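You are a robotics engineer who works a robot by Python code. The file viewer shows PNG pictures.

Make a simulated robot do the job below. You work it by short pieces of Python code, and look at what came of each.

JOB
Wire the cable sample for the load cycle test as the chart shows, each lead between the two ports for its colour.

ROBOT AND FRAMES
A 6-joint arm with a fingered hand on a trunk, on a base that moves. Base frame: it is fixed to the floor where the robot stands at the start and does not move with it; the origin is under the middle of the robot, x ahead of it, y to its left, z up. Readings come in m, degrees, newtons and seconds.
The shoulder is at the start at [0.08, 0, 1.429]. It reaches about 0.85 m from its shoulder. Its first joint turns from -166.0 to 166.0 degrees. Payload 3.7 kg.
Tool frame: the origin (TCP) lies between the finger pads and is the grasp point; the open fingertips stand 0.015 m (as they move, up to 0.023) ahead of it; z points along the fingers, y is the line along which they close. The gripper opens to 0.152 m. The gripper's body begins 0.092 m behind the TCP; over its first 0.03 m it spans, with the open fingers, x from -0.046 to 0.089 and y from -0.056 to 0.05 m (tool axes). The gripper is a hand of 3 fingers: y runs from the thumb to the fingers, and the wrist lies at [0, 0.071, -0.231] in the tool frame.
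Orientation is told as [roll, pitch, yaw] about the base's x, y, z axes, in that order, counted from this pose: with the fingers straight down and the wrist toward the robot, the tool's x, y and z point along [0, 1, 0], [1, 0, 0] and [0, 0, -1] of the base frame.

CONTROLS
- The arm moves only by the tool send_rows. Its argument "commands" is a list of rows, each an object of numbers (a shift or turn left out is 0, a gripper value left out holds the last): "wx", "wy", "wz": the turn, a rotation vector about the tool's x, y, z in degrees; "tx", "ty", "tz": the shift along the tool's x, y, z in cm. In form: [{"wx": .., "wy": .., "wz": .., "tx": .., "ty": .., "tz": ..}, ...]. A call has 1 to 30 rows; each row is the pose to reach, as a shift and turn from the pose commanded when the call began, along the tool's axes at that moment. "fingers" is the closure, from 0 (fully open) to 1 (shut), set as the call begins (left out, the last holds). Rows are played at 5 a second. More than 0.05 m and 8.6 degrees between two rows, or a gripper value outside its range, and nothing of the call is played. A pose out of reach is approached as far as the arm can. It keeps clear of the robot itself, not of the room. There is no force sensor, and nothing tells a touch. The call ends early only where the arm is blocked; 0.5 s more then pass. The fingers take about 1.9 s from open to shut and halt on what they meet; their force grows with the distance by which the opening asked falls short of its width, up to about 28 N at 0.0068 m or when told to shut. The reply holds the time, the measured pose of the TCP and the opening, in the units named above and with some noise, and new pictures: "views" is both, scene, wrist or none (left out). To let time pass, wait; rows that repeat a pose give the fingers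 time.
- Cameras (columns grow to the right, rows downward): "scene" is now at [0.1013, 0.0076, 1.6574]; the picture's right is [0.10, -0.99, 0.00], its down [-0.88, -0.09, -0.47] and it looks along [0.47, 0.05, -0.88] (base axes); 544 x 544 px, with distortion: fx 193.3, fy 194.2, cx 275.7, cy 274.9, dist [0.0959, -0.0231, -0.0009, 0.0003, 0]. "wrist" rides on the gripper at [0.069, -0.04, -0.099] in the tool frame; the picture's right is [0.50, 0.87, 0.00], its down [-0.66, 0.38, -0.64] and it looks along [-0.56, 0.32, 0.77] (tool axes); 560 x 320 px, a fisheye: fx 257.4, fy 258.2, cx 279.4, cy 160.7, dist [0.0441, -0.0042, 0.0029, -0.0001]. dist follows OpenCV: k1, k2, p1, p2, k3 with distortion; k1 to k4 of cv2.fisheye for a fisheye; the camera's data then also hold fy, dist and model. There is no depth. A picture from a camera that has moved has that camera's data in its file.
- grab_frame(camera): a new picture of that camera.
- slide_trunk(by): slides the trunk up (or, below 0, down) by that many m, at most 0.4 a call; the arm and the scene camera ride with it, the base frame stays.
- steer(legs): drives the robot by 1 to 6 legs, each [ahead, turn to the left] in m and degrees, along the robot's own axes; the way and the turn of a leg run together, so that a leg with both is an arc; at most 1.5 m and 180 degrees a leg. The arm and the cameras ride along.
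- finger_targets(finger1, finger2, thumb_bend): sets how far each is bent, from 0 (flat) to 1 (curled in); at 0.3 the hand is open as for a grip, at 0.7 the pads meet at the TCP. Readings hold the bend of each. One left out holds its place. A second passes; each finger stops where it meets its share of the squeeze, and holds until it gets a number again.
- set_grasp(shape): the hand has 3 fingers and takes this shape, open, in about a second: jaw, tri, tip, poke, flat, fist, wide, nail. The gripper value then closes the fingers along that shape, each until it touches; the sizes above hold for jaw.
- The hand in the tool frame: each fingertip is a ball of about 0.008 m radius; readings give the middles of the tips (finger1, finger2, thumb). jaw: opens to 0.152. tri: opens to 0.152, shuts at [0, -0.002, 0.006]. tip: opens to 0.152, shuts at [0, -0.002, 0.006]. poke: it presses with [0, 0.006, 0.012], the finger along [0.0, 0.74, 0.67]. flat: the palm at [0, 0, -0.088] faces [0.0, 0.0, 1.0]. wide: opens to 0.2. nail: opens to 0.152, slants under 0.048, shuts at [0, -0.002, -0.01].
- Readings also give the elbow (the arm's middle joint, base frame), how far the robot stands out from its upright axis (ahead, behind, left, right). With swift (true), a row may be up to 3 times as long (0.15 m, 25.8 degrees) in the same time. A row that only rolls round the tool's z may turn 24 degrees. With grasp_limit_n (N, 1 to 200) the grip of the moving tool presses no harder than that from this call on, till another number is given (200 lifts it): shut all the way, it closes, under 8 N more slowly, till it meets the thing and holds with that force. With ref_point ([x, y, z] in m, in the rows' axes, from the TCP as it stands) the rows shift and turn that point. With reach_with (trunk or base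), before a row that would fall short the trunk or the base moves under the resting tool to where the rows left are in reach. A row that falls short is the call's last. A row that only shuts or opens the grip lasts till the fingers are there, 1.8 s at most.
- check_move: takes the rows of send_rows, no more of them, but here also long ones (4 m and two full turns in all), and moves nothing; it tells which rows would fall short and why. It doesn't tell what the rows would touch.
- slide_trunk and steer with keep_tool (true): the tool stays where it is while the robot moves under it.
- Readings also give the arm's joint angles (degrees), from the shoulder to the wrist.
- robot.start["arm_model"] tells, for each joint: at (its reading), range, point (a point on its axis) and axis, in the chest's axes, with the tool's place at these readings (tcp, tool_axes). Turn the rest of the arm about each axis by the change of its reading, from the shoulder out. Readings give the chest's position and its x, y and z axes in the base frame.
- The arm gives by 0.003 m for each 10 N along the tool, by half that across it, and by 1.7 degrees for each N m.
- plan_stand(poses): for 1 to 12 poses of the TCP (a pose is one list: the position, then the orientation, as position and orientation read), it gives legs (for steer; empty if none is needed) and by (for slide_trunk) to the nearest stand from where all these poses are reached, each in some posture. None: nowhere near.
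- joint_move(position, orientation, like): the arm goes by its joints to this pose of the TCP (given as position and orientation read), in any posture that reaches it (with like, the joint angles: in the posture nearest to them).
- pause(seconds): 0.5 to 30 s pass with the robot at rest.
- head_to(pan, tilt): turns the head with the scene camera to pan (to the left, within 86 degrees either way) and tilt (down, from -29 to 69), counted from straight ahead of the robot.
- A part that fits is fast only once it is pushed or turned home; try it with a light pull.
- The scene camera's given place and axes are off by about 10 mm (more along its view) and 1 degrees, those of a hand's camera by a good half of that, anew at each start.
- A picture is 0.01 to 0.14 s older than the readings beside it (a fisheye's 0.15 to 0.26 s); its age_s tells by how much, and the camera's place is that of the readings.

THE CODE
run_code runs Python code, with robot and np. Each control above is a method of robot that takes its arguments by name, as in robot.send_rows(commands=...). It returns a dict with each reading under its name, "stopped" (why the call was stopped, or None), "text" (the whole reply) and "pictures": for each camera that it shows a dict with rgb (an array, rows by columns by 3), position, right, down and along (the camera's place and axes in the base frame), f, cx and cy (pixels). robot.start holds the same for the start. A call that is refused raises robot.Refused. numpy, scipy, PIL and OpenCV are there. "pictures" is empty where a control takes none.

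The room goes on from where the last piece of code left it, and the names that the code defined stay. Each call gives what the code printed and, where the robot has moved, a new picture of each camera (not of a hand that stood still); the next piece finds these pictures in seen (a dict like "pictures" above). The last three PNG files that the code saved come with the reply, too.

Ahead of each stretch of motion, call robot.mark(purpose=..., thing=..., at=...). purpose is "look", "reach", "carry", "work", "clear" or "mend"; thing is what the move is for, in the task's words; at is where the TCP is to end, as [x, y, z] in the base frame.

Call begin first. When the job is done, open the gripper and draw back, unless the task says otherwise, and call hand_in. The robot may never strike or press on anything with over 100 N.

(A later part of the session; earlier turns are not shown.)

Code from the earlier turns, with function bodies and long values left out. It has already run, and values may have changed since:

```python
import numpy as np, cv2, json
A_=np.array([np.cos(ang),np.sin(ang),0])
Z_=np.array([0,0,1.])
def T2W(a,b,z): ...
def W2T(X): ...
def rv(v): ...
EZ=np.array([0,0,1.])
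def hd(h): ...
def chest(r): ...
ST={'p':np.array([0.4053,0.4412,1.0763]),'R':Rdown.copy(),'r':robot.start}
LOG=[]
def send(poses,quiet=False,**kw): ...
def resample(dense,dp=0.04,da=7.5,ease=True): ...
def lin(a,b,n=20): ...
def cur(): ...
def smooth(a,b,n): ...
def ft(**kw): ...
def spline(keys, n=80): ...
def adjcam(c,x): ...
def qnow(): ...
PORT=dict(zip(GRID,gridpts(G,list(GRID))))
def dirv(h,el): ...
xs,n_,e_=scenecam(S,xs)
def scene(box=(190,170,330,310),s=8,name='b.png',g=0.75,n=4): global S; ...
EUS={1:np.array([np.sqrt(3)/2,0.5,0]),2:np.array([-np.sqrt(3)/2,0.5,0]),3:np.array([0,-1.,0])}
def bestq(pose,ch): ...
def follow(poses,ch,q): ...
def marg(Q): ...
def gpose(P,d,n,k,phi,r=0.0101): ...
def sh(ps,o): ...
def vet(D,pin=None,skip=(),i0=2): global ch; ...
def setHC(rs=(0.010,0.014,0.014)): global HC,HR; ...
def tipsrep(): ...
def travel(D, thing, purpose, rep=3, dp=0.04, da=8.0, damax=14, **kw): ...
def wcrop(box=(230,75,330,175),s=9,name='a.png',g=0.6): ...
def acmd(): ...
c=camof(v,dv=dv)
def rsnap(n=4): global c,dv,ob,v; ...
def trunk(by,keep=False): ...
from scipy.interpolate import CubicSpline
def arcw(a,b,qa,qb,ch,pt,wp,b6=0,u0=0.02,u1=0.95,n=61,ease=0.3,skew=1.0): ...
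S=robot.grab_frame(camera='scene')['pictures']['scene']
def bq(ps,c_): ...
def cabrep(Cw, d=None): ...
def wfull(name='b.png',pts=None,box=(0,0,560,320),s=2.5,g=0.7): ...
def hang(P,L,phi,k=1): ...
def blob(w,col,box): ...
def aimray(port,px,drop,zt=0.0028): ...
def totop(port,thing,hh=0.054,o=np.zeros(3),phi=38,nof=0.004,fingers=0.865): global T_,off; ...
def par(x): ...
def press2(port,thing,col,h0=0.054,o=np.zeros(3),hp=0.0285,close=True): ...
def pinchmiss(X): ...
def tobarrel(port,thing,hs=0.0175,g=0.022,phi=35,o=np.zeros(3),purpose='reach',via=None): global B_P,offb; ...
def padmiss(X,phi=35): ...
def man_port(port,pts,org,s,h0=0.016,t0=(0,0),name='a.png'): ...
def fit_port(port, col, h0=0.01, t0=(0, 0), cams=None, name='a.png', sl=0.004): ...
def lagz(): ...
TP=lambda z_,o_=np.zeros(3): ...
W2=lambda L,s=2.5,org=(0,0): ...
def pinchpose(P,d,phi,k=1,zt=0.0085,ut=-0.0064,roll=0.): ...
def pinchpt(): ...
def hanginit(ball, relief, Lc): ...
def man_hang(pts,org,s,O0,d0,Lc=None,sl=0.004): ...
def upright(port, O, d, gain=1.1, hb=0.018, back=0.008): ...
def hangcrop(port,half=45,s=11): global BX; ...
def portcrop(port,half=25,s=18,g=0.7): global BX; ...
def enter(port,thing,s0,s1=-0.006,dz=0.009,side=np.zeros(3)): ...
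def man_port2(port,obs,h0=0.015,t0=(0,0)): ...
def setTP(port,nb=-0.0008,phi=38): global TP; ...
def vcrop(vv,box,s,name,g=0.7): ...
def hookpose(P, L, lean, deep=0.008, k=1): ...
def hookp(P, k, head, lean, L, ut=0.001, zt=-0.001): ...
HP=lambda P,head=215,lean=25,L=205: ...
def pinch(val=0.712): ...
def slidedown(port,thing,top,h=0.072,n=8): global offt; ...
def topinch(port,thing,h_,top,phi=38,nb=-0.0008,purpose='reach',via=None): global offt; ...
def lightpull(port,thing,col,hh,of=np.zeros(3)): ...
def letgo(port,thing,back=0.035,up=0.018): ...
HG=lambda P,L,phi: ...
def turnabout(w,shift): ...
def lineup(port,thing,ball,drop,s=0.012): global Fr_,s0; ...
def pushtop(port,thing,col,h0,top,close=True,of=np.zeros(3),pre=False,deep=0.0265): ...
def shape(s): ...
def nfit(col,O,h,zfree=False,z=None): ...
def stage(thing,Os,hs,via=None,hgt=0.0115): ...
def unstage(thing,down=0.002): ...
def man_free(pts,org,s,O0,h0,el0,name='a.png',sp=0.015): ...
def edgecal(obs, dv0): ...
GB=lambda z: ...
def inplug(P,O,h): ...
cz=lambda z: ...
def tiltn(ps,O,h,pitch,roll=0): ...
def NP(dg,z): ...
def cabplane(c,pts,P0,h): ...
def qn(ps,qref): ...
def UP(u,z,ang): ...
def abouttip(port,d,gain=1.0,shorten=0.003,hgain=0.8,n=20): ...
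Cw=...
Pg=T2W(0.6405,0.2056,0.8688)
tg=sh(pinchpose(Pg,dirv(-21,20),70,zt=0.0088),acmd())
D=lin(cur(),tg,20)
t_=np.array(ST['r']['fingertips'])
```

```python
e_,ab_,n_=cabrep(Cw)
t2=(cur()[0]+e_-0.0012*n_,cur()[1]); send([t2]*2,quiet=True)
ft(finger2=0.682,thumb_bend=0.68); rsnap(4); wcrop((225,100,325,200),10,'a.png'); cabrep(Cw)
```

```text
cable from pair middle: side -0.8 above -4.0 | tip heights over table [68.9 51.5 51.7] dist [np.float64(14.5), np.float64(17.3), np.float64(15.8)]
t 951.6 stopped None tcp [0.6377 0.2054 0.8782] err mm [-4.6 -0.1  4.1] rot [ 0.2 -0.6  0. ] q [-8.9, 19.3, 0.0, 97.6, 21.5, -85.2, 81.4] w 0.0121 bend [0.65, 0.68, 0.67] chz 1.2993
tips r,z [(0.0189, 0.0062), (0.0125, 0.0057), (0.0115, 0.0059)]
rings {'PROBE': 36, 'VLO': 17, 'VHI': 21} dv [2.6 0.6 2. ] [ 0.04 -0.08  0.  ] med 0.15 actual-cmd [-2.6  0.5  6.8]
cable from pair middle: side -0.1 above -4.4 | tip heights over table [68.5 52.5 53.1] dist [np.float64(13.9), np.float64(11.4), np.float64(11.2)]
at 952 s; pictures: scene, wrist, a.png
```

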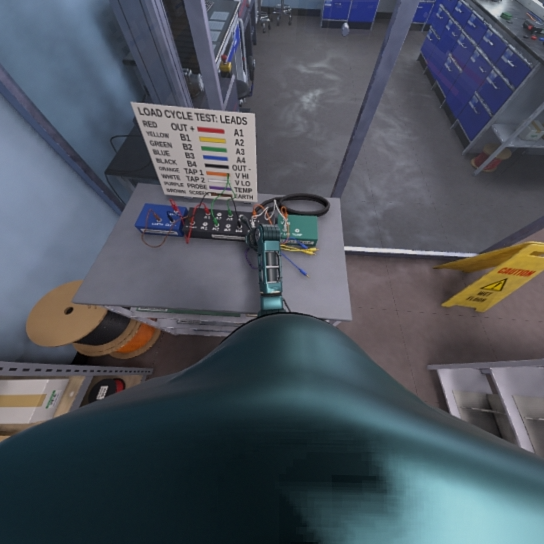

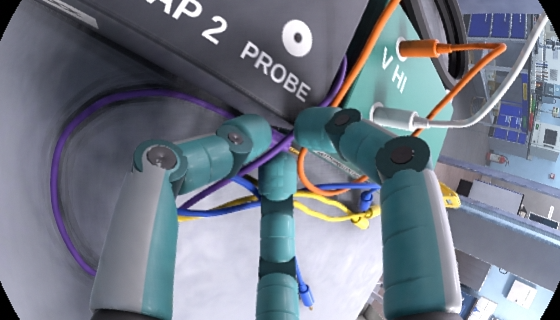

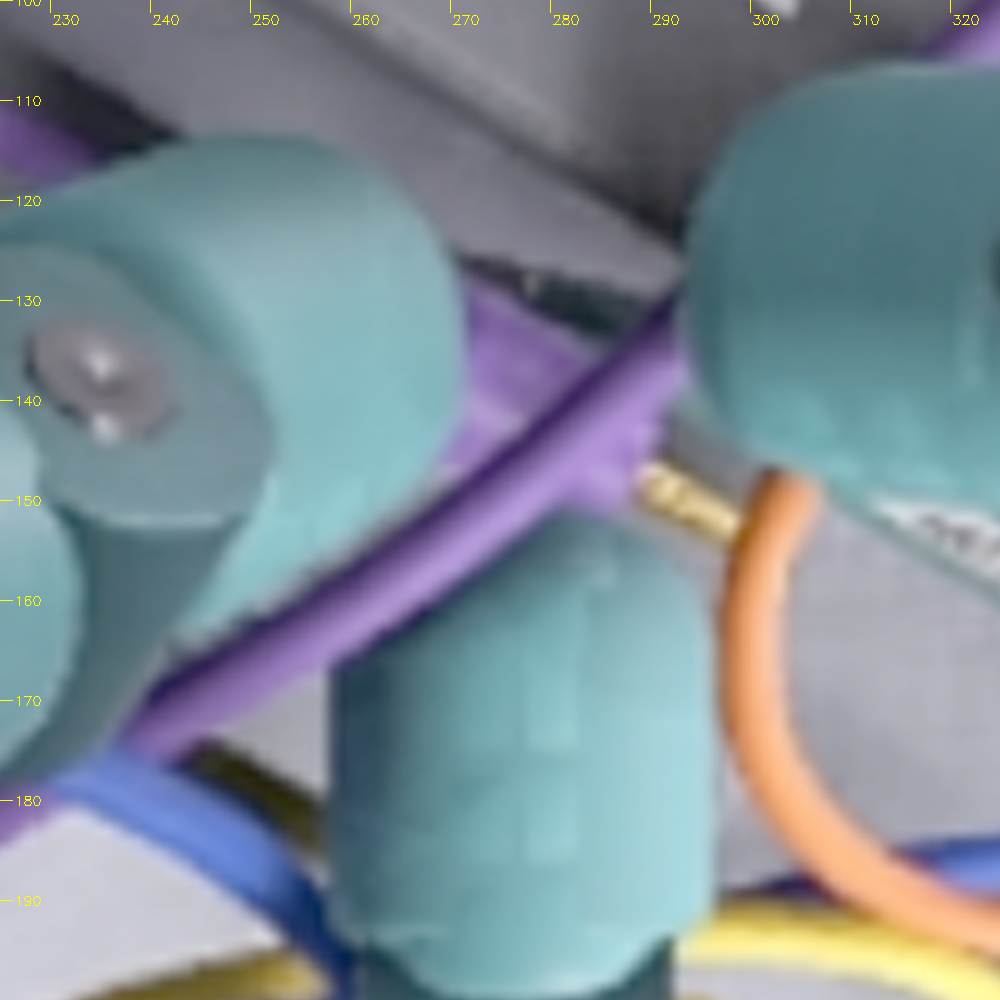

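```python
e_,ab_,n_=cabrep(Cw)
t2=(cur()[0]-0.0016*n_,cur()[1]); send([t2]*2,quiet=True)
pinch(); rsnap(4); wcrop((225,100,325,200),10,'a.png'); cabrep(Cw); wfull('b.png')
```

```text
cable from pair middle: side -0.1 above -4.4 | tip heights over table [68.5 52.5 53.1] dist [np.float64(13.9), np.float64(11.4), np.float64(11.2)]
t 953.0 stopped None tcp [0.6379 0.2051 0.8774] err mm [-4.9 -0.2  4.8] rot [-0.  -0.6  0. ] q [-8.9, 19.2, 0.0, 97.4, 21.5, -84.9, 81.2] w 0.0107 bend [0.64, 0.69, 0.69] chz 1.2994
tips r,z [(0.0194, 0.0063), (0.0101, 0.0062), (0.0092, 0.0063)]
tips [[16.6, 10.1, 6.3], [-8.6, 5.3, 6.2], [0.9, -9.2, 6.3]] gap 17.3
rings {'PROBE': 36, 'VLO': 15, 'VHI': 19} dv [0.4 0.4 1.9] [ 0.03 -0.05 -0.02] med 0.14 actual-cmd [-3.4  0.9  7.4]
cable from pair middle: side 0.1 above -3.8 | tip heights over table [68.  52.3 52.9] dist [np.float64(13.3), np.float64(9.4), np.float64(9.5)]
at 953 s; pictures: scene, wrist, a.png, b.png
```

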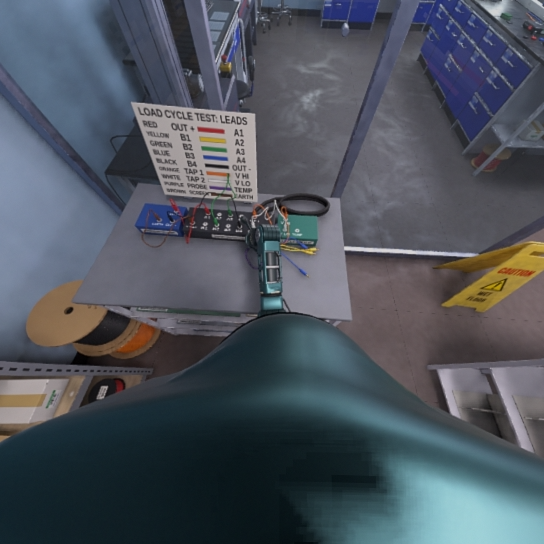

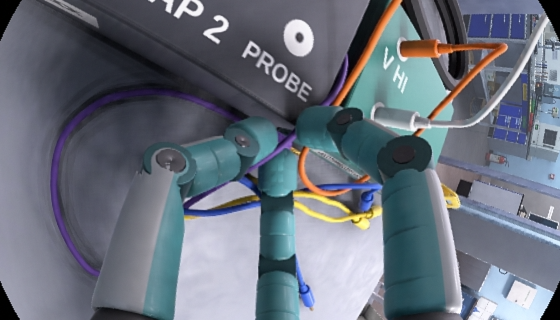

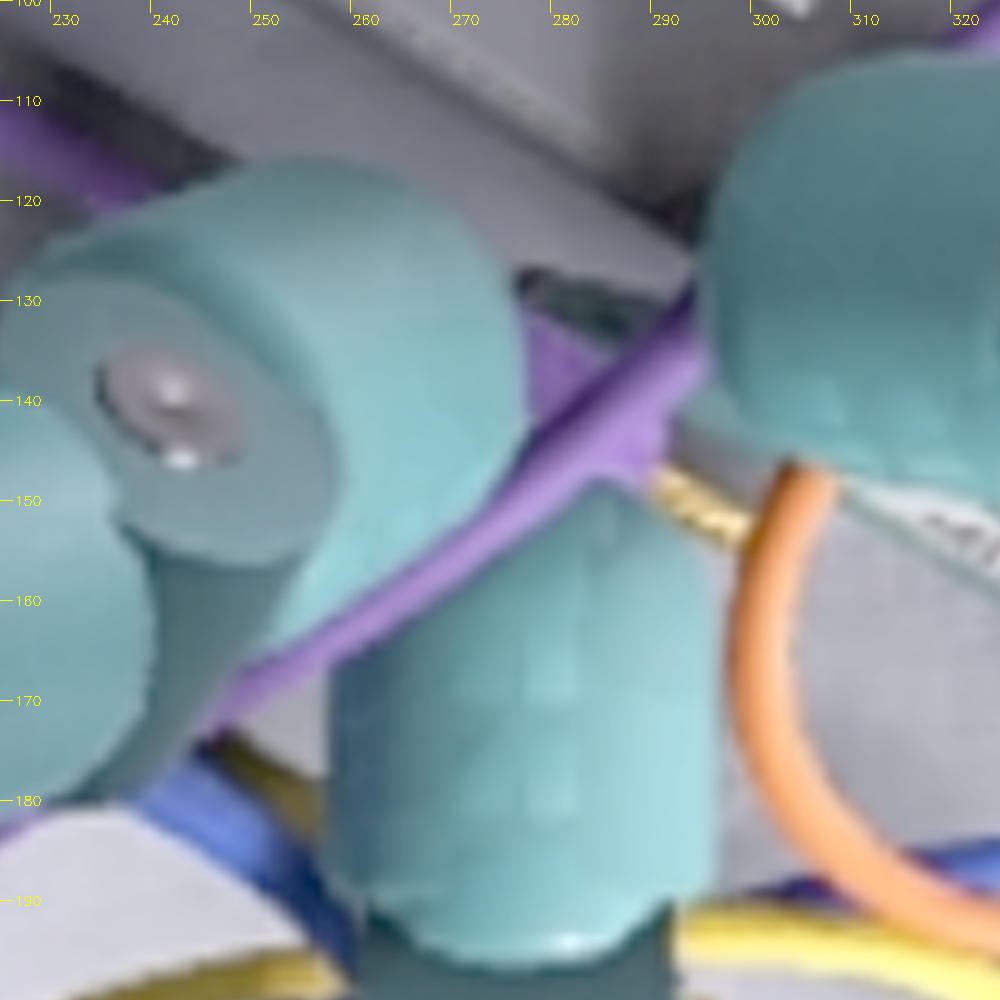

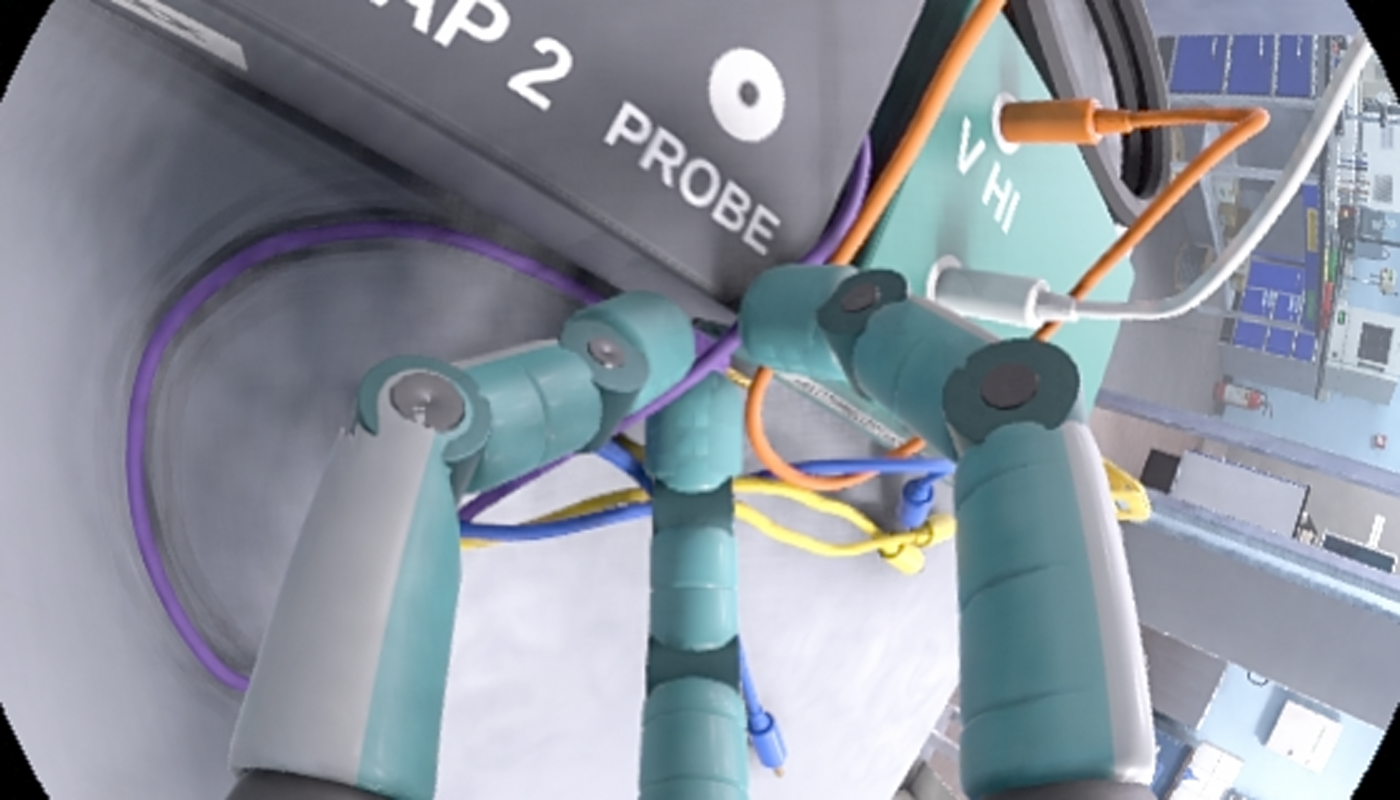

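```python
p0,R0_=cur()
keys=[cur(),(p0+T2W(-0.006,0.003,0.016),R0_),(p0+T2W(-0.036,0.020,0.058),R0_)]
D=spline(keys); vet(D)
robot.mark(purpose='carry',thing='purple lead',at=D[-1][0].tolist())
send(resample(D,dp=0.010)+[D[-1]]*2); tipsrep(); rsnap(4); wfull('b.png')
```

```text
q end [-13.  19.   0. 110.  20. -97.  89.] margin 18.4 min|q6| 84.0 {'table': (31, 6, 2), 'box': (-6, 12, 2), 'chart': (165, 2, 2), 'plugs': (52, 2, 2)}
t 955.3 stopped None tcp [0.6034 0.2247 0.9331] err mm [-3.5 -0.6  2.5] rot [ 0.1 -0.2  0. ] q [-12.6, 18.7, 0.0, 112.0, 19.7, -97.3, 89.1] w 0.0102 bend [0.64, 0.69, 0.69] chz 1.2984
tips [[16.6, 10.1, 6.3], [-8.6, 5.3, 6.2], [0.9, -9.2, 6.3]] gap 17.3
rings {'PROBE': 36, 'VLO': 26, 'TEMP': 32, 'VHI': 25} dv [2.6 1.3 0.4] [ 0.07 -0.02  0.03] med 0.13 actual-cmd [-1.7 -0.8  3.9]
at 955 s; pictures: scene, wrist, b.png
```

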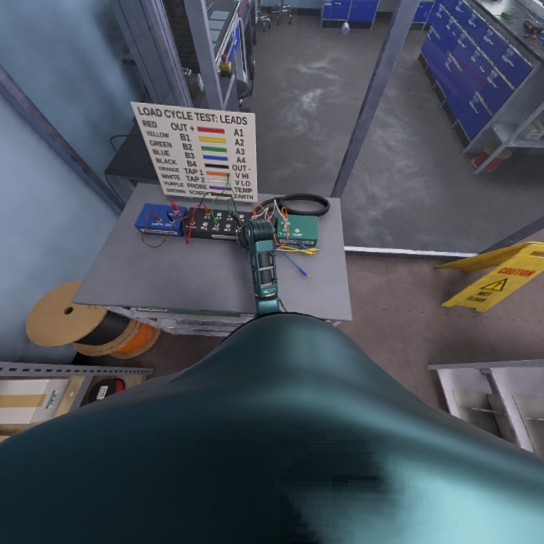

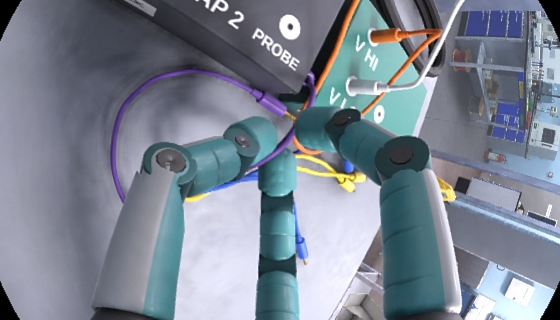

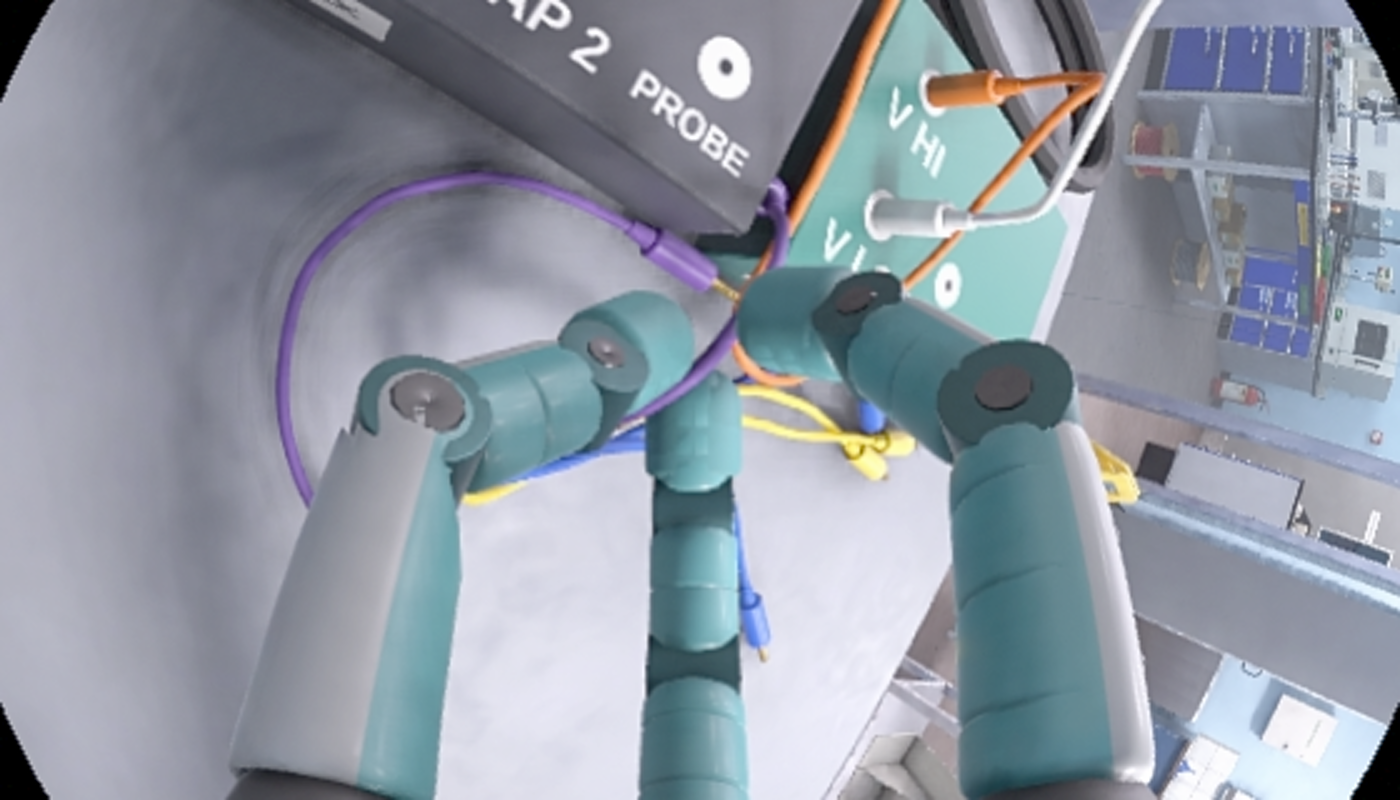

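```python
ch=chest(ST['r']); print(W2T(pinchpt()))
for LL in (150,160,170,180,190,200):
    out=[]
    for ps in (hang(PORT['PROBE']+0.167*Z_,LL,54),hang(PORT['PROBE']+0.135*Z_,LL,54),gpose(PORT['PROBE']+0.056*Z_,-Z_,hd(LL),1,38,0.0105),gpose(PORT['PROBE']+0.0265*Z_,-Z_,hd(LL),1,38,0.0105)):
        out.append(bq(ps,ch))
    print(LL,out)
wcrop((270,40,350,120),12,'a.png')
```

```text
[0.6066 0.224  0.9241]
150 [(16, [75, -99, -70]), (17, [72, -98, -65]), (16, [61, -99, -65]), (19, [55, -96, -59])]
160 [(25, [87, -90, -78]), (27, [84, -88, -72]), (24, [73, -91, -74]), (26, [68, -89, -69])]
170 [(34, [97, -81, -85]), (36, [93, -79, -80]), (32, [82, -83, -83]), (35, [78, -80, -78])]
180 [(42, [104, -73, -93]), (45, [101, -70, -88]), (40, [90, -75, -93]), (43, [85, -72, -88])]
190 [(38, [109, -66, -102]), (41, [106, -61, -97]), (48, [94, -67, -103]), (52, [90, -63, -98])]
200 [(36, [111, -59, -113]), (39, [108, -54, -109]), (50, [97, -60, -115]), (54, [93, -55, -111])]
at 955 s; pictures: a.png
```

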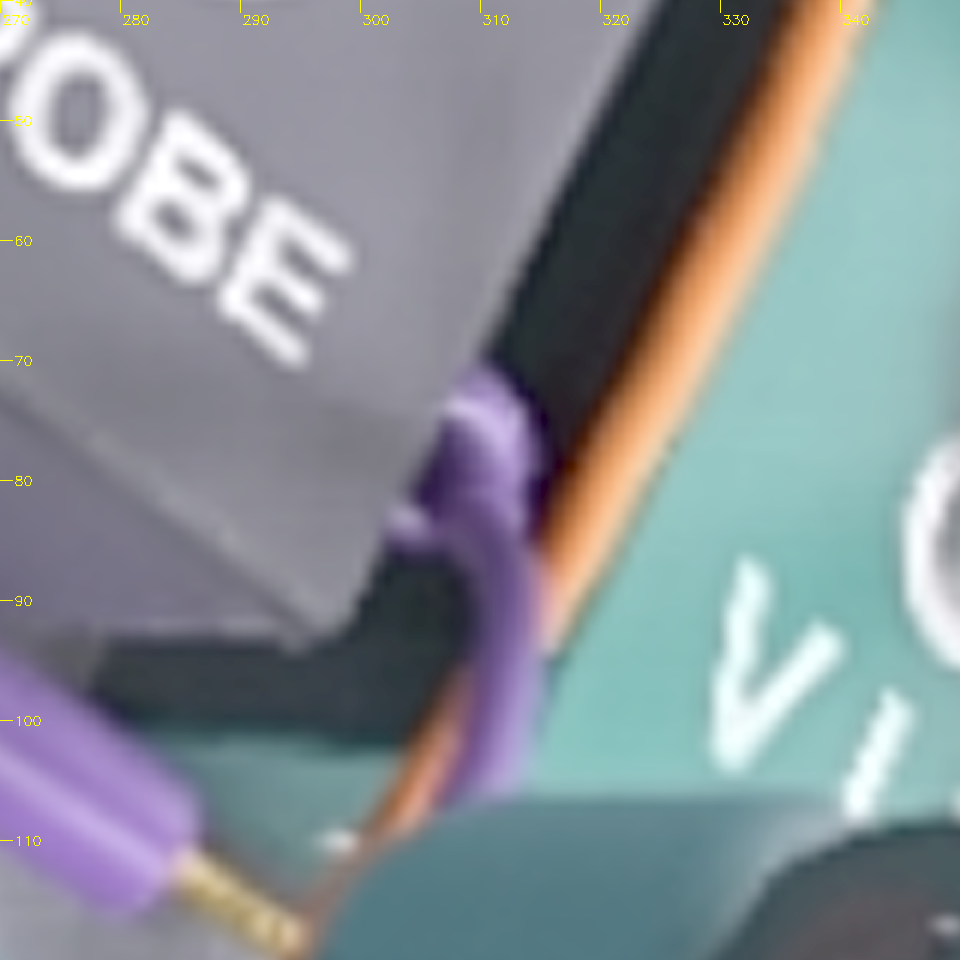

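```python
LL=182; pt_=-0.0055*EUS[1]+0.009*EZ
p0,R0_=cur(); up=(p0+T2W(0.004,-0.008,0.062),R0_)
b_=sh(hang(PORT['PROBE']+0.170*Z_-0.012*A_,LL,54),T2W(-0.002,0,0.004))
qa=qn(up,qnow()); qb=bestq(b_,ch)[0]; print(qa.round(),qb.round())
Dr=arcw(up,b_,qa,qb,ch,pt_,[(0.590,0.222,1.008),(0.585,0.23,1.025),(0.63,0.228,1.04)],b6=0,u0=0.03,u1=0.85)
D=lin(cur(),up,12)[:-1]+Dr; vet(D)
for i in range(11,len(D),6):
    p,R=D[i]; d=R@(np.sin(np.radians(70))*EUS[1]+np.cos(np.radians(70))*EZ); d=W2T(d)
    print(i,W2T(p+R@pt_).round(3),'dir',round(np.degrees(np.arctan2(d[1],d[0]))),round(np.degrees(np.arcsin(d[2]))))
```

```text
[ -11.   26.    0.  116.   21. -108.   92.] [-22.  24.   0. 107. -56. -72. -95.]
q end [-22.  24.   0. 107. -56. -72. -95.] margin 5.8 min|q6| 72.0 {'table': (99, 6, 2), 'box': (58, 12, 2), 'chart': (122, 6, 71), 'plugs': (81, 12, 2)}
11 [0.612 0.217 0.982] dir -21 20
17 [0.601 0.218 0.994] dir -12 29
23 [0.591 0.222 1.007] dir 9 40
29 [0.585 0.229 1.022] dir 40 40
35 [0.591 0.232 1.032] dir 65 24
41 [0.607 0.231 1.038] dir 80 -1
47 [0.628 0.228 1.04 ] dir 89 -29
53 [0.647 0.226 1.041] dir 102 -55
59 [0.664 0.224 1.042] dir 144 -74
65 [0.68  0.223 1.042] dir -178 -74
71 [0.695 0.223 1.042] dir -178 -74
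at 955 s; pictures: none, as the robot has not moved
```

```python
def rollpath(a,b,sign,pt,wp,u0=0.1,u1=0.9,n=71,ease=0.3,lean=None):
    # twist about the tool z (sign: direction about tool z) + swing, pinch point along a spline
    P=np.array([a[0]+a[1]@pt]+[T2W(*w) for w in wp]+[b[0]+b[1]@pt]); L=np.r_[0,np.cumsum(np.linalg.norm(np.diff(P,axis=0),axis=1))]; cs=CubicSpline(L/L[-1],P,bc_type='natural')
    za,zb=a[1][:,2],b[1][:,2]; w=np.cross(za,zb); w=w/max(np.linalg.norm(w),1e-9)*np.arccos(np.clip(za@zb,-1,1))
    Rt=a[1].T@rv(-w)@b[1]; th=np.arctan2(Rt[1,0],Rt[0,0])
    if th*sign<0: th+=sign*2*np.pi
    out=[]
    for s in np.linspace(0,1,n):
        u=np.clip((s-u0)/(u1-u0),0,1); u=(1-ease)*u+ease*(3*u*u-2*u**3)
        R=rv(u*w)@a[1]@rv(u*th*EZ)
        if lean is not None: R=rv(np.sin(np.pi*u)*lean)@R
        out.append((cs(s)-R@pt,R))
    return out
def dirs(D,phi=70,st=6):
    for i in range(0,len(D),st):
        p,R=D[i]; d=W2T(R@(np.sin(np.radians(phi))*EUS[1]+np.cos(np.radians(phi))*EZ))
        print(i,W2T(p+R@pt_).round(3),'dir',round(np.degrees(np.arctan2(d[1],d[0]))),round(np.degrees(np.arcsin(d[2]))))
D=rollpath(cur(),b_,-1,pt_,[(0.610,0.219,0.96),(0.603,0.218,0.99),(0.595,0.222,1.02),(0.63,0.225,1.04)],u0=0.18,u1=0.88); vet(D); dirs(D)
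Q=follow(D,ch,qnow()); print(Q[::7].round())
```

```text
q end [-22.  24.   0. 107. -56. -72. -95.] margin -29.8 min|q6| 72.0 {'table': (94, 6, 2), 'box': (53, 12, 2), 'chart': (122, 6, 70), 'plugs': (80, 12, 2)}
0 [0.608 0.225 0.92 ] dir -21 20
6 [0.61  0.222 0.938] dir -21 20
12 [0.61  0.22  0.955] dir -21 20
18 [0.608 0.218 0.973] dir -3 20
24 [0.603 0.218 0.99 ] dir 19 15
30 [0.596 0.22  1.008] dir 42 5
36 [0.596 0.223 1.023] dir 63 -10
42 [0.61  0.224 1.034] dir 81 -27
48 [0.63  0.225 1.04 ] dir 100 -46
54 [0.649 0.225 1.043] dir 124 -63
60 [0.667 0.224 1.044] dir 167 -73
66 [0.684 0.224 1.043] dir -178 -74
[[ -13.   19.    0.  111.   20.  -97.   89.]
 [ -12.   22.    0.  113.   20. -101.   90.]
 [ -12.   24.    0.  114.   21. -107.   88.]
 [ -13.   29.    0.  113.   19. -124.   69.]
 [ -16.   33.    0.  113.    5. -139.   39.]
 [ -21.   34.    0.  113.  -26. -144.   -6.]
 [ -25.   33.    0.  112.  -50. -132.  -46.]
 [ -27.   29.    0.  112.  -59. -112.  -69.]
 [ -26.   25.    0.  113.  -59.  -90.  -86.]
 [ -23.   22.    0.  112.  -57.  -74.  -97.]
 [ -22.   24.    0.  107.  -56.  -72.  -95.]]
at 955 s; pictures: none, as the robot has not moved
```

```python
print({k:(x if len(str(x))<200 else '...') for k,x in ST['r'].items() if k not in('pictures','text')})
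zs=[chest(l)[0][2] if isinstance(chest(l),tuple) else None for l in LOG[::20] if 'joints' in l or True]
print(np.round(zs,2))
```

```text
{'stopped': None, 'time': 955.3, 'position': [0.6382, -0.0849, 0.9331], 'orientation': [36.2, -18.7, -115.2], 'grip_width': 0.0102, 'shape': 'fingers', 'bend': [0.64, 0.69, 0.69], 'fingertips': [[0.0166, 0.0101, 0.0063], [-0.0086, 0.0053, 0.0062], [0.0009, -0.0092, 0.0063]], 'joint angles': [-12.6, 18.7, 0.0, 112.0, 19.7, -97.3, 89.1], 'elbow': [0.2973, 0.0253, 0.9919], "joints allow a turn about the tool's z of": [80.0, -20.0], 'trunk travel left (down, up)': [-0.66, 0.18], 'robot x, y, heading': [0.0927, 0.1052, -28.5], 'stands out': [0.605, 0.268, 0.304, 0.304], 'chest position': [0.0907, 0.1052, 1.2984], 'chest axes': [[0.8781, -0.4785, -0.0002], [0.4785, 0.8781, 0.0], [0.0002, 0.0, 1.0]], 'head pan, tilt': [5.9, 61.8]}
[1.43 1.24 1.24 1.24 1.15 1.26 1.26 1.26 1.33 1.33 1.33 1.26 1.46 1.42 1.42 1.39 1.47 1.47 1.3  1.3  1.3  1.3  1.3  1.3 ]
at 955 s; pictures: none, as the robot has not moved
```

```python
for dz in (0.06,0.08,0.10):
    c2=(ch[0]+dz*Z_,ch[1])
    for LL in (170,182,195):
        print(dz,LL,[bq(ps,c2) for ps in (hang(PORT['PROBE']+0.167*Z_,LL,54),gpose(PORT['PROBE']+0.056*Z_,-Z_,hd(LL),1,38,0.0105),gpose(PORT['PROBE']+0.0265*Z_,-Z_,hd(LL),1,38,0.0105))])
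LL=182; dz=0.08; c2=(ch[0]+dz*Z_,ch[1]); up=(cur()[0]+dz*Z_,cur()[1]); qa=qnow(); qb=bestq(b_,c2)[0]
for b6 in (0,-15,-25):
    Dr=arcw(up,b_,qa,qb,c2,pt_,[(0.595,0.226,1.02),(0.625,0.228,1.04)],b6=b6,u0=0.0,u1=0.88); Q=follow(Dr,c2,qa); print(b6,round(marg(Q),1)); dirs(Dr,st=8)
```

```text
0.06 170 [(38, [90, -77, -75]), (38, [73, -77, -73]), (40, [66, -75, -67])]
0.06 182 [(49, [98, -65, -84]), (49, [81, -66, -84]), (52, [75, -63, -79])]
0.06 195 [(43, [104, -53, -98]), (60, [87, -54, -100]), (65, [81, -50, -94])]
0.08 170 [(39, [87, -76, -71]), (40, [68, -75, -69]), (43, [61, -72, -63])]
0.08 182 [(51, [96, -63, -81]), (51, [77, -64, -81]), (55, [71, -60, -75])]
0.08 195 [(46, [101, -50, -95]), (64, [83, -51, -96]), (68, [77, -47, -90])]
0.1 170 [(40, [84, -75, -67]), (42, [64, -73, -65]), (45, [55, -70, -58])]
0.1 182 [(53, [93, -62, -77]), (53, [73, -62, -77]), (57, [66, -58, -70])]
0.1 195 [(49, [98, -48, -91]), (67, [79, -48, -92]), (70, [72, -44, -85])]
0 18.1
0 [0.608 0.225 1.   ] dir -21 20
8 [0.596 0.226 1.015] dir -3 35
16 [0.599 0.227 1.027] dir 31 39
24 [0.616 0.228 1.037] dir 63 21
32 [0.636 0.228 1.043] dir 80 -10
40 [0.654 0.227 1.045] dir 93 -43
48 [0.671 0.226 1.045] dir 128 -71
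56 [0.687 0.224 1.043] dir -178 -74
-15 10.7
0 [0.608 0.225 1.   ] dir -21 20
8 [0.596 0.226 1.015] dir -1 29
16 [0.599 0.227 1.027] dir 29 28
24 [0.616 0.228 1.037] dir 56 12
32 [0.636 0.228 1.043] dir 76 -12
40 [0.654 0.227 1.045] dir 94 -42
48 [0.671 0.226 1.045] dir 130 -69
56 [0.687 0.224 1.043] dir -178 -74
-25 -1.2
0 [0.608 0.225 1.   ] dir -21 20
8 [0.596 0.226 1.015] dir 0 26
16 [0.599 0.227 1.027] dir 27 21
24 [0.616 0.228 1.037] dir 52 6
32 [0.636 0.228 1.043] dir 74 -15
40 [0.654 0.227 1.045] dir 95 -41
48 [0.671 0.226 1.045] dir 130 -68
56 [0.687 0.224 1.043] dir -178 -74
at 955 s; pictures: none, as the robot has not moved
```

```python
robot.mark(purpose='carry',thing='purple lead',at=(cur()[0]+0.08*Z_).tolist())
trunk(0.08); tipsrep(); rsnap(3); wfull('b.png')
```

```text
t 956.8 stopped None tcp [0.6035 0.2245 1.0112] err mm [-3.3 -0.8 -1.8] rot [ 0.1 -0.2  0. ] q [-12.5, 18.6, 0.0, 111.8, 19.8, -97.0, 89.0] w 0.0102 bend [0.64, 0.69, 0.69] chz 1.3808
tips [[16.6, 10.1, 6.3], [-8.6, 5.3, 6.2], [0.9, -9.2, 6.3]] gap 17.3
rings {'TAP2': 22, 'PROBE': 36, 'VLO': 27, 'TEMP': 19, 'VHI': 25} dv [0.1 0.1 1.1] [-0.01  0.   -0.04] med 0.1 actual-cmd [-1.9 -0.8  1.3]
at 958 s; pictures: scene, wrist, b.png
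```

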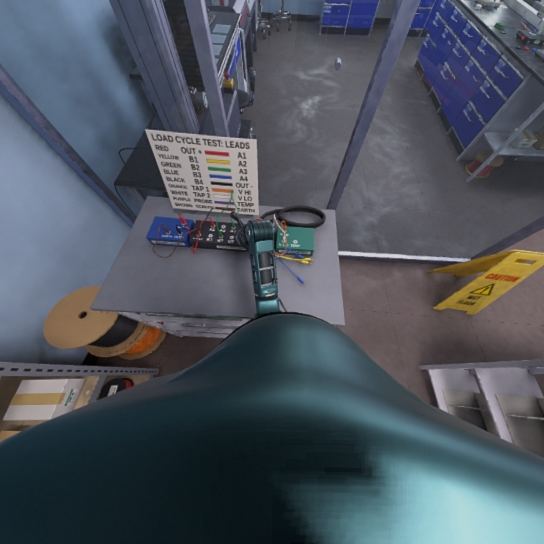

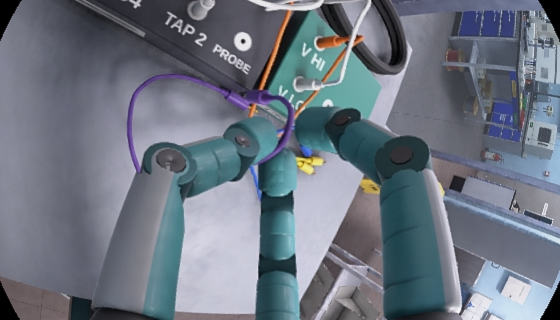

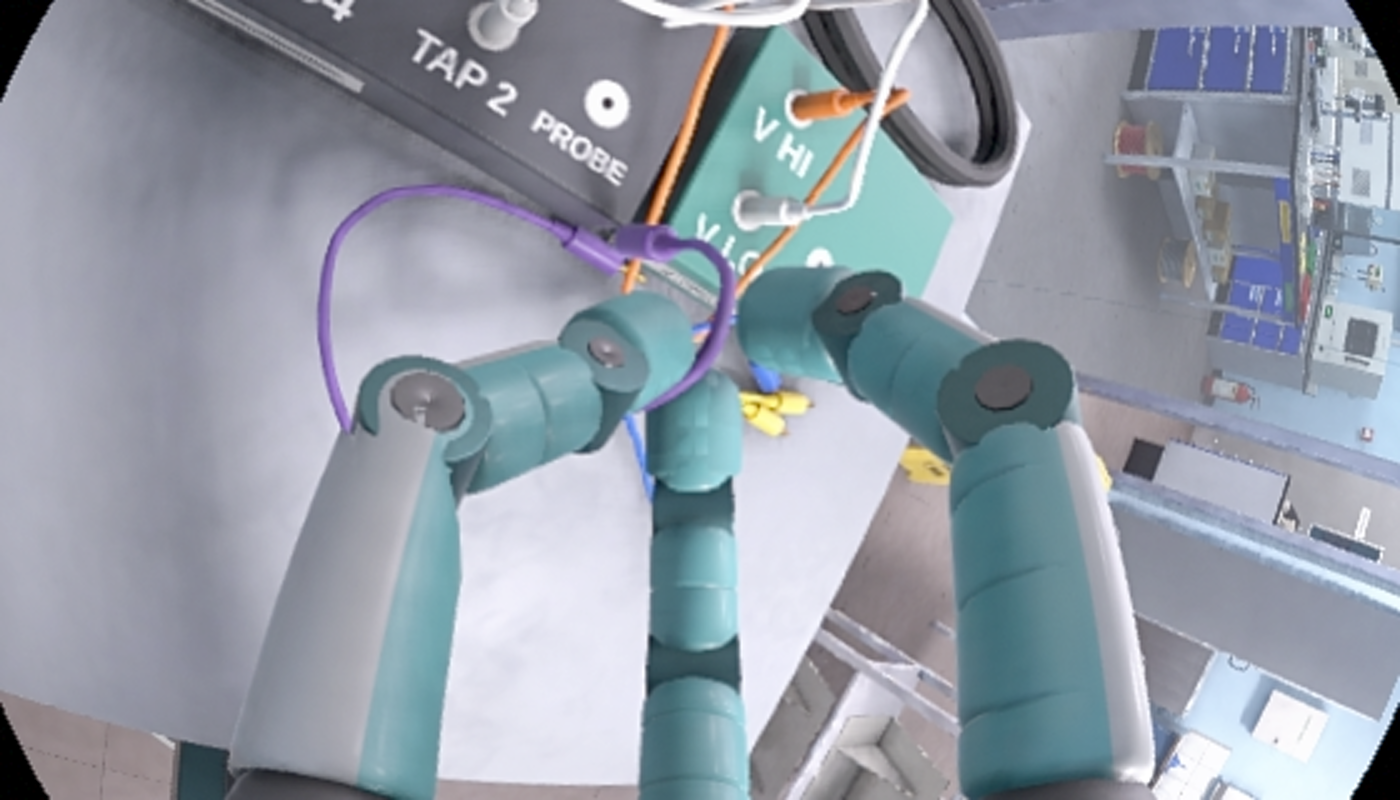

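```python
ch=chest(ST['r']); LL=182; b_=sh(hang(PORT['PROBE']+0.172*Z_-0.008*A_,LL,54),T2W(-0.002,0,0.002))
qa=qnow(); qb=bestq(b_,ch)[0]
D=arcw(cur(),b_,qa,qb,ch,pt_,[(0.595,0.226,1.022),(0.622,0.228,1.042)],b6=-14,u0=0.0,u1=0.88); m_,c_=vet(D)
if m_>3 and travel(D,'purple lead to PROBE','carry',rep=5,da=8.0): tipsrep(); rsnap(4); wfull('b.png'); hangcrop('PROBE')
```

```text
q end [-22.  19.   0.  97. -62. -64. -81.] margin 11.7 min|q6| 64.0 {'table': (165, 19, 34), 'box': (127, 12, 2), 'chart': (118, 6, 60), 'plugs': (114, 2, 60)}
t 963.6 stopped None tcp [0.6848 0.2217 1.0465] err mm [-3.5 -0.8 -0.6] rot [ 0.2 -0.3  0.1] q [-21.8, 18.1, 0.0, 98.6, -61.5, -64.0, -81.1] w 0.0099 bend [0.64, 0.69, 0.69] chz 1.3808
tips [[16.6, 10.1, 6.3], [-8.6, 5.3, 6.2], [0.9, -9.2, 6.3]] gap 17.3
rings {'B1': 32, 'B2': 26, 'B3': 36, 'B4': 27, 'TAP2': 28, 'PROBE': 11, 'A3': 20, 'A4': 21, 'TAP1': 25} dv [ 0.3 -0.4 -0.2] [0.21 0.08 0.24] med 0.14 actual-cmd [-3.4 -0.5  0.6]
(np.int64(358), 0)
at 964 s; pictures: scene, wrist, b.png, a.png
```

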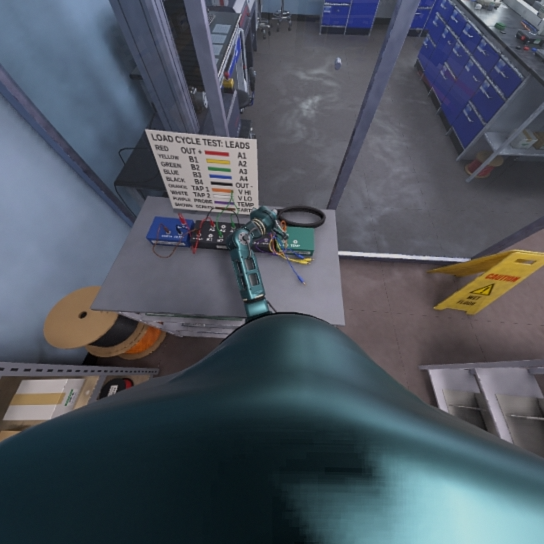

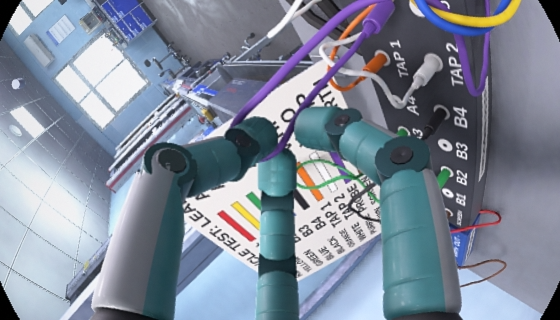

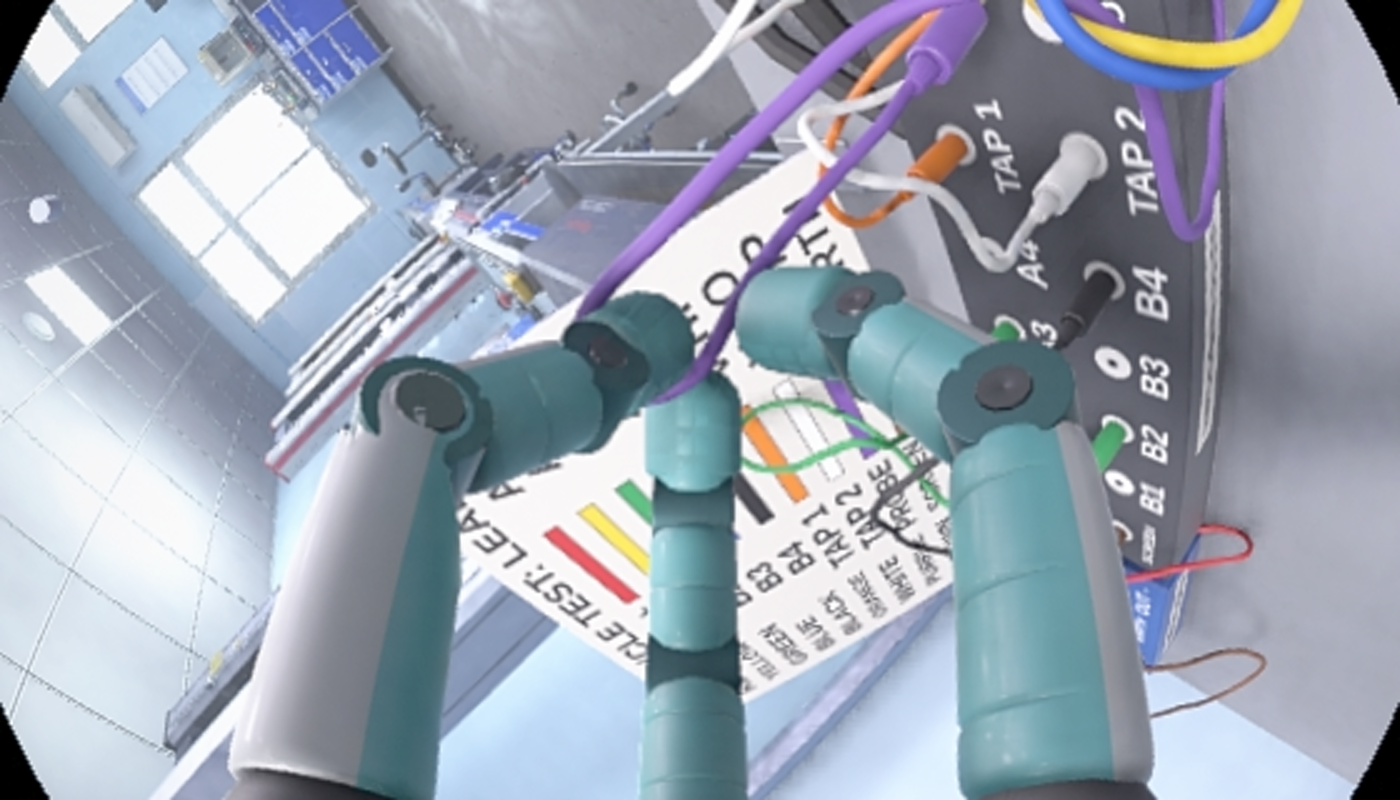

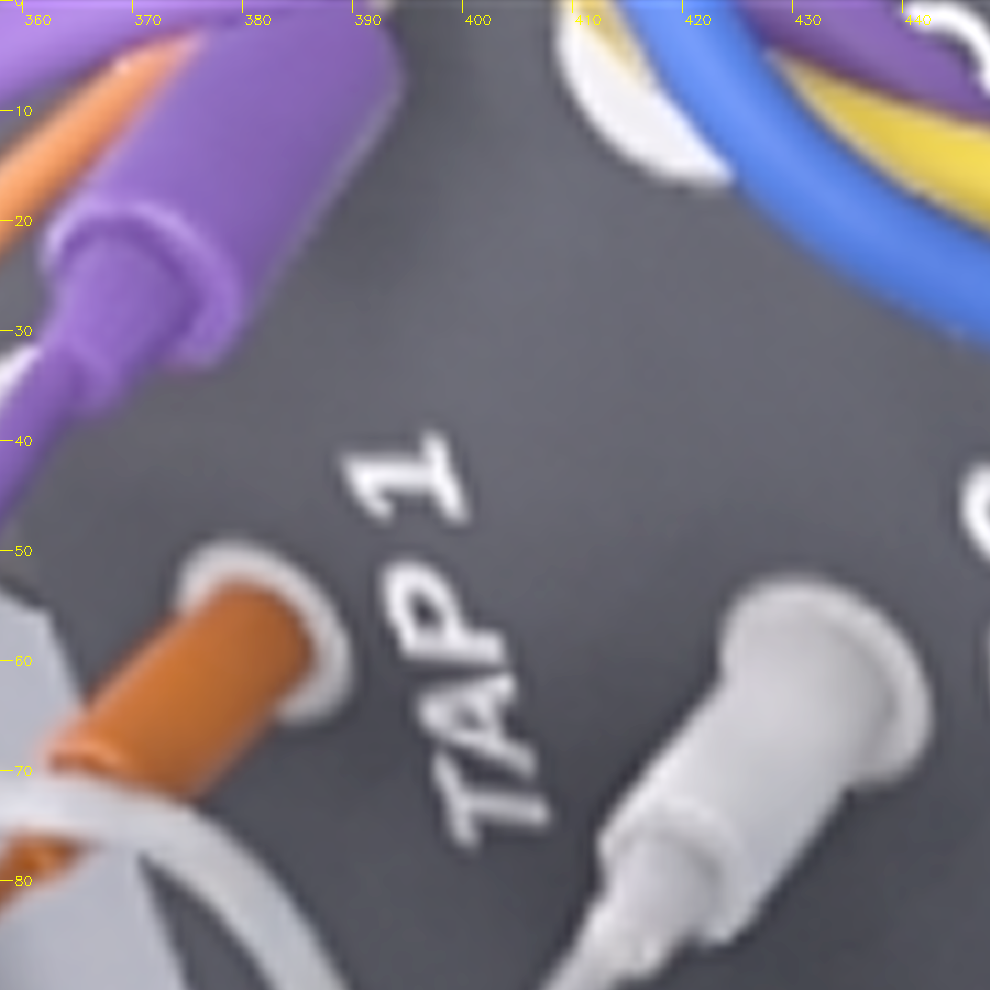

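```python
scene(box=(215,190,325,300),s=10,name='a.png',n=6); Sc=adjcam(S,xs); wcrop((330,0,540,110),6,'b.png',0.8)
```

```text
at 964 s; pictures: a.png, b.png
```

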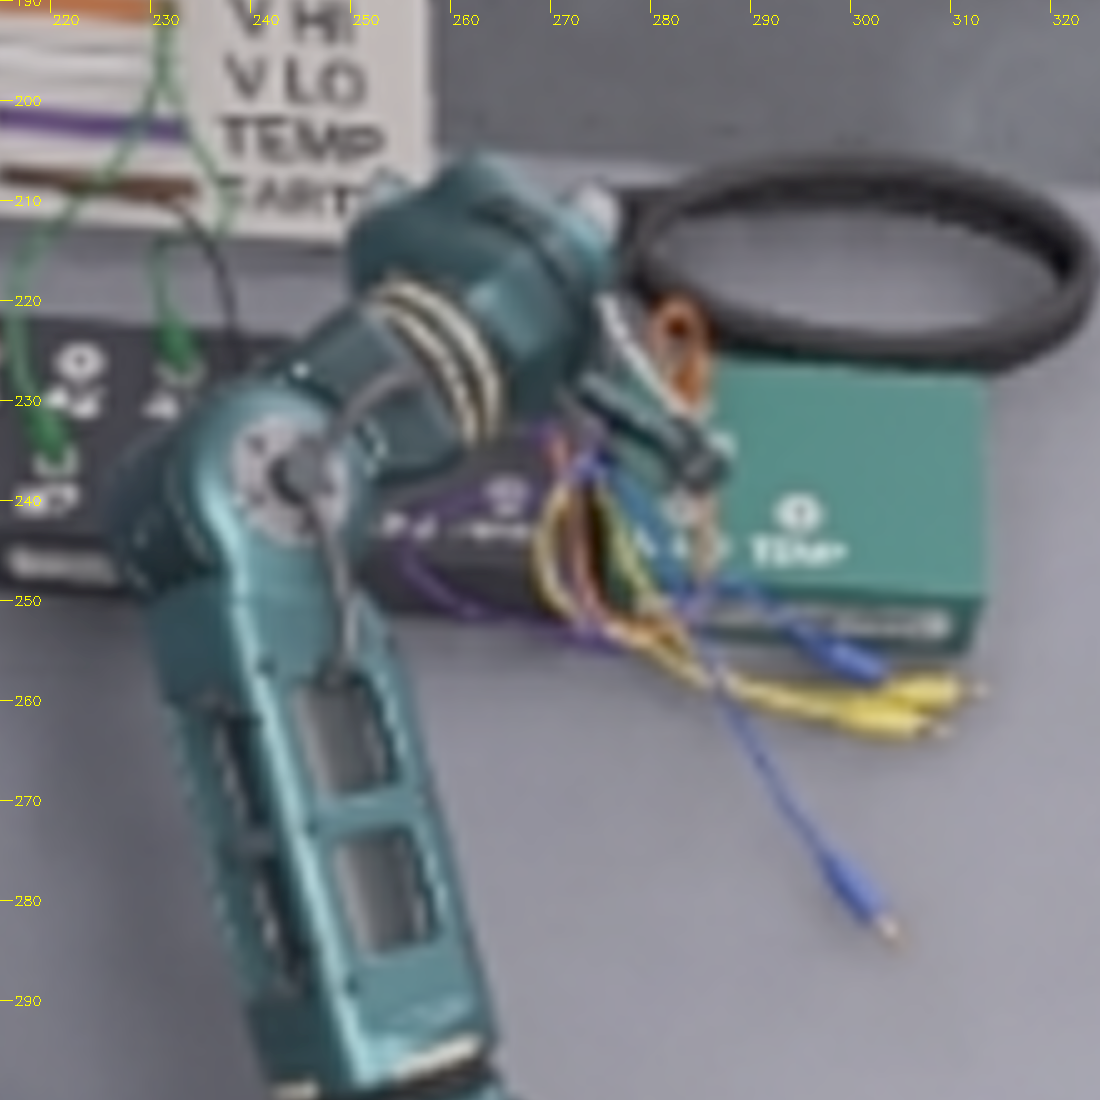

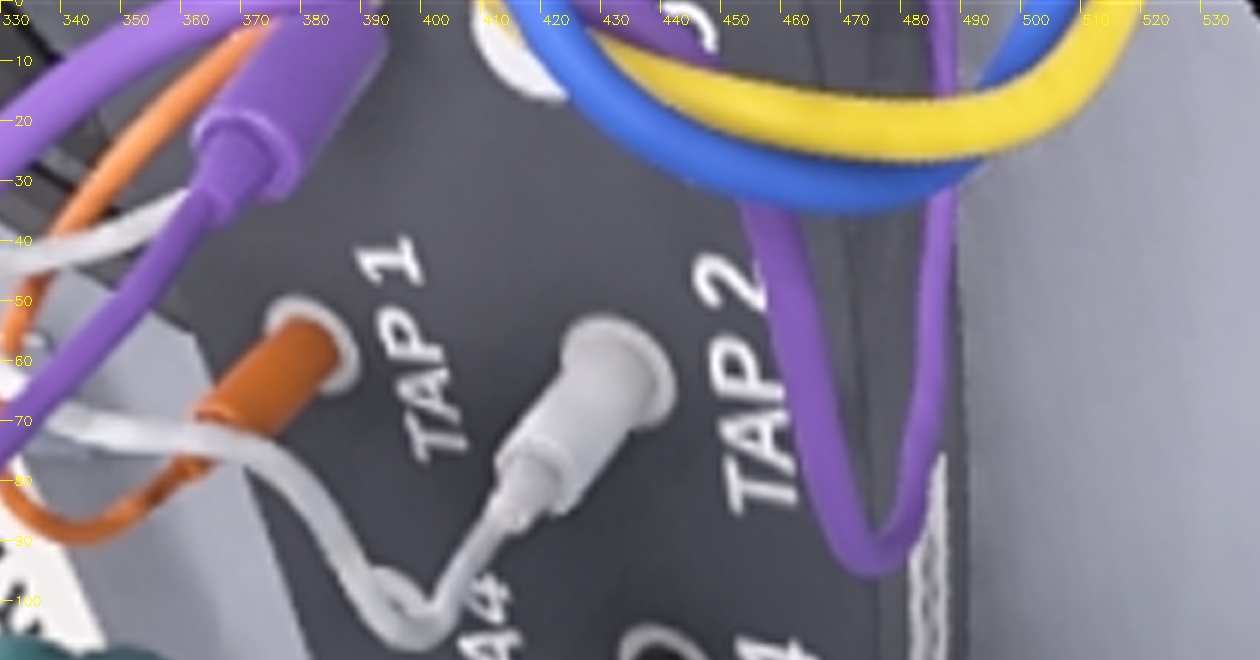

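```python
BX=(345,0); wcrop((345,0,405,60),16,'a.png',0.9); print(W2T(c['position']),W2T(pinchpt()))
```

```text
[0.5872 0.1486 1.0699] [0.6954 0.2225 1.0469]
at 964 s; pictures: a.png
```

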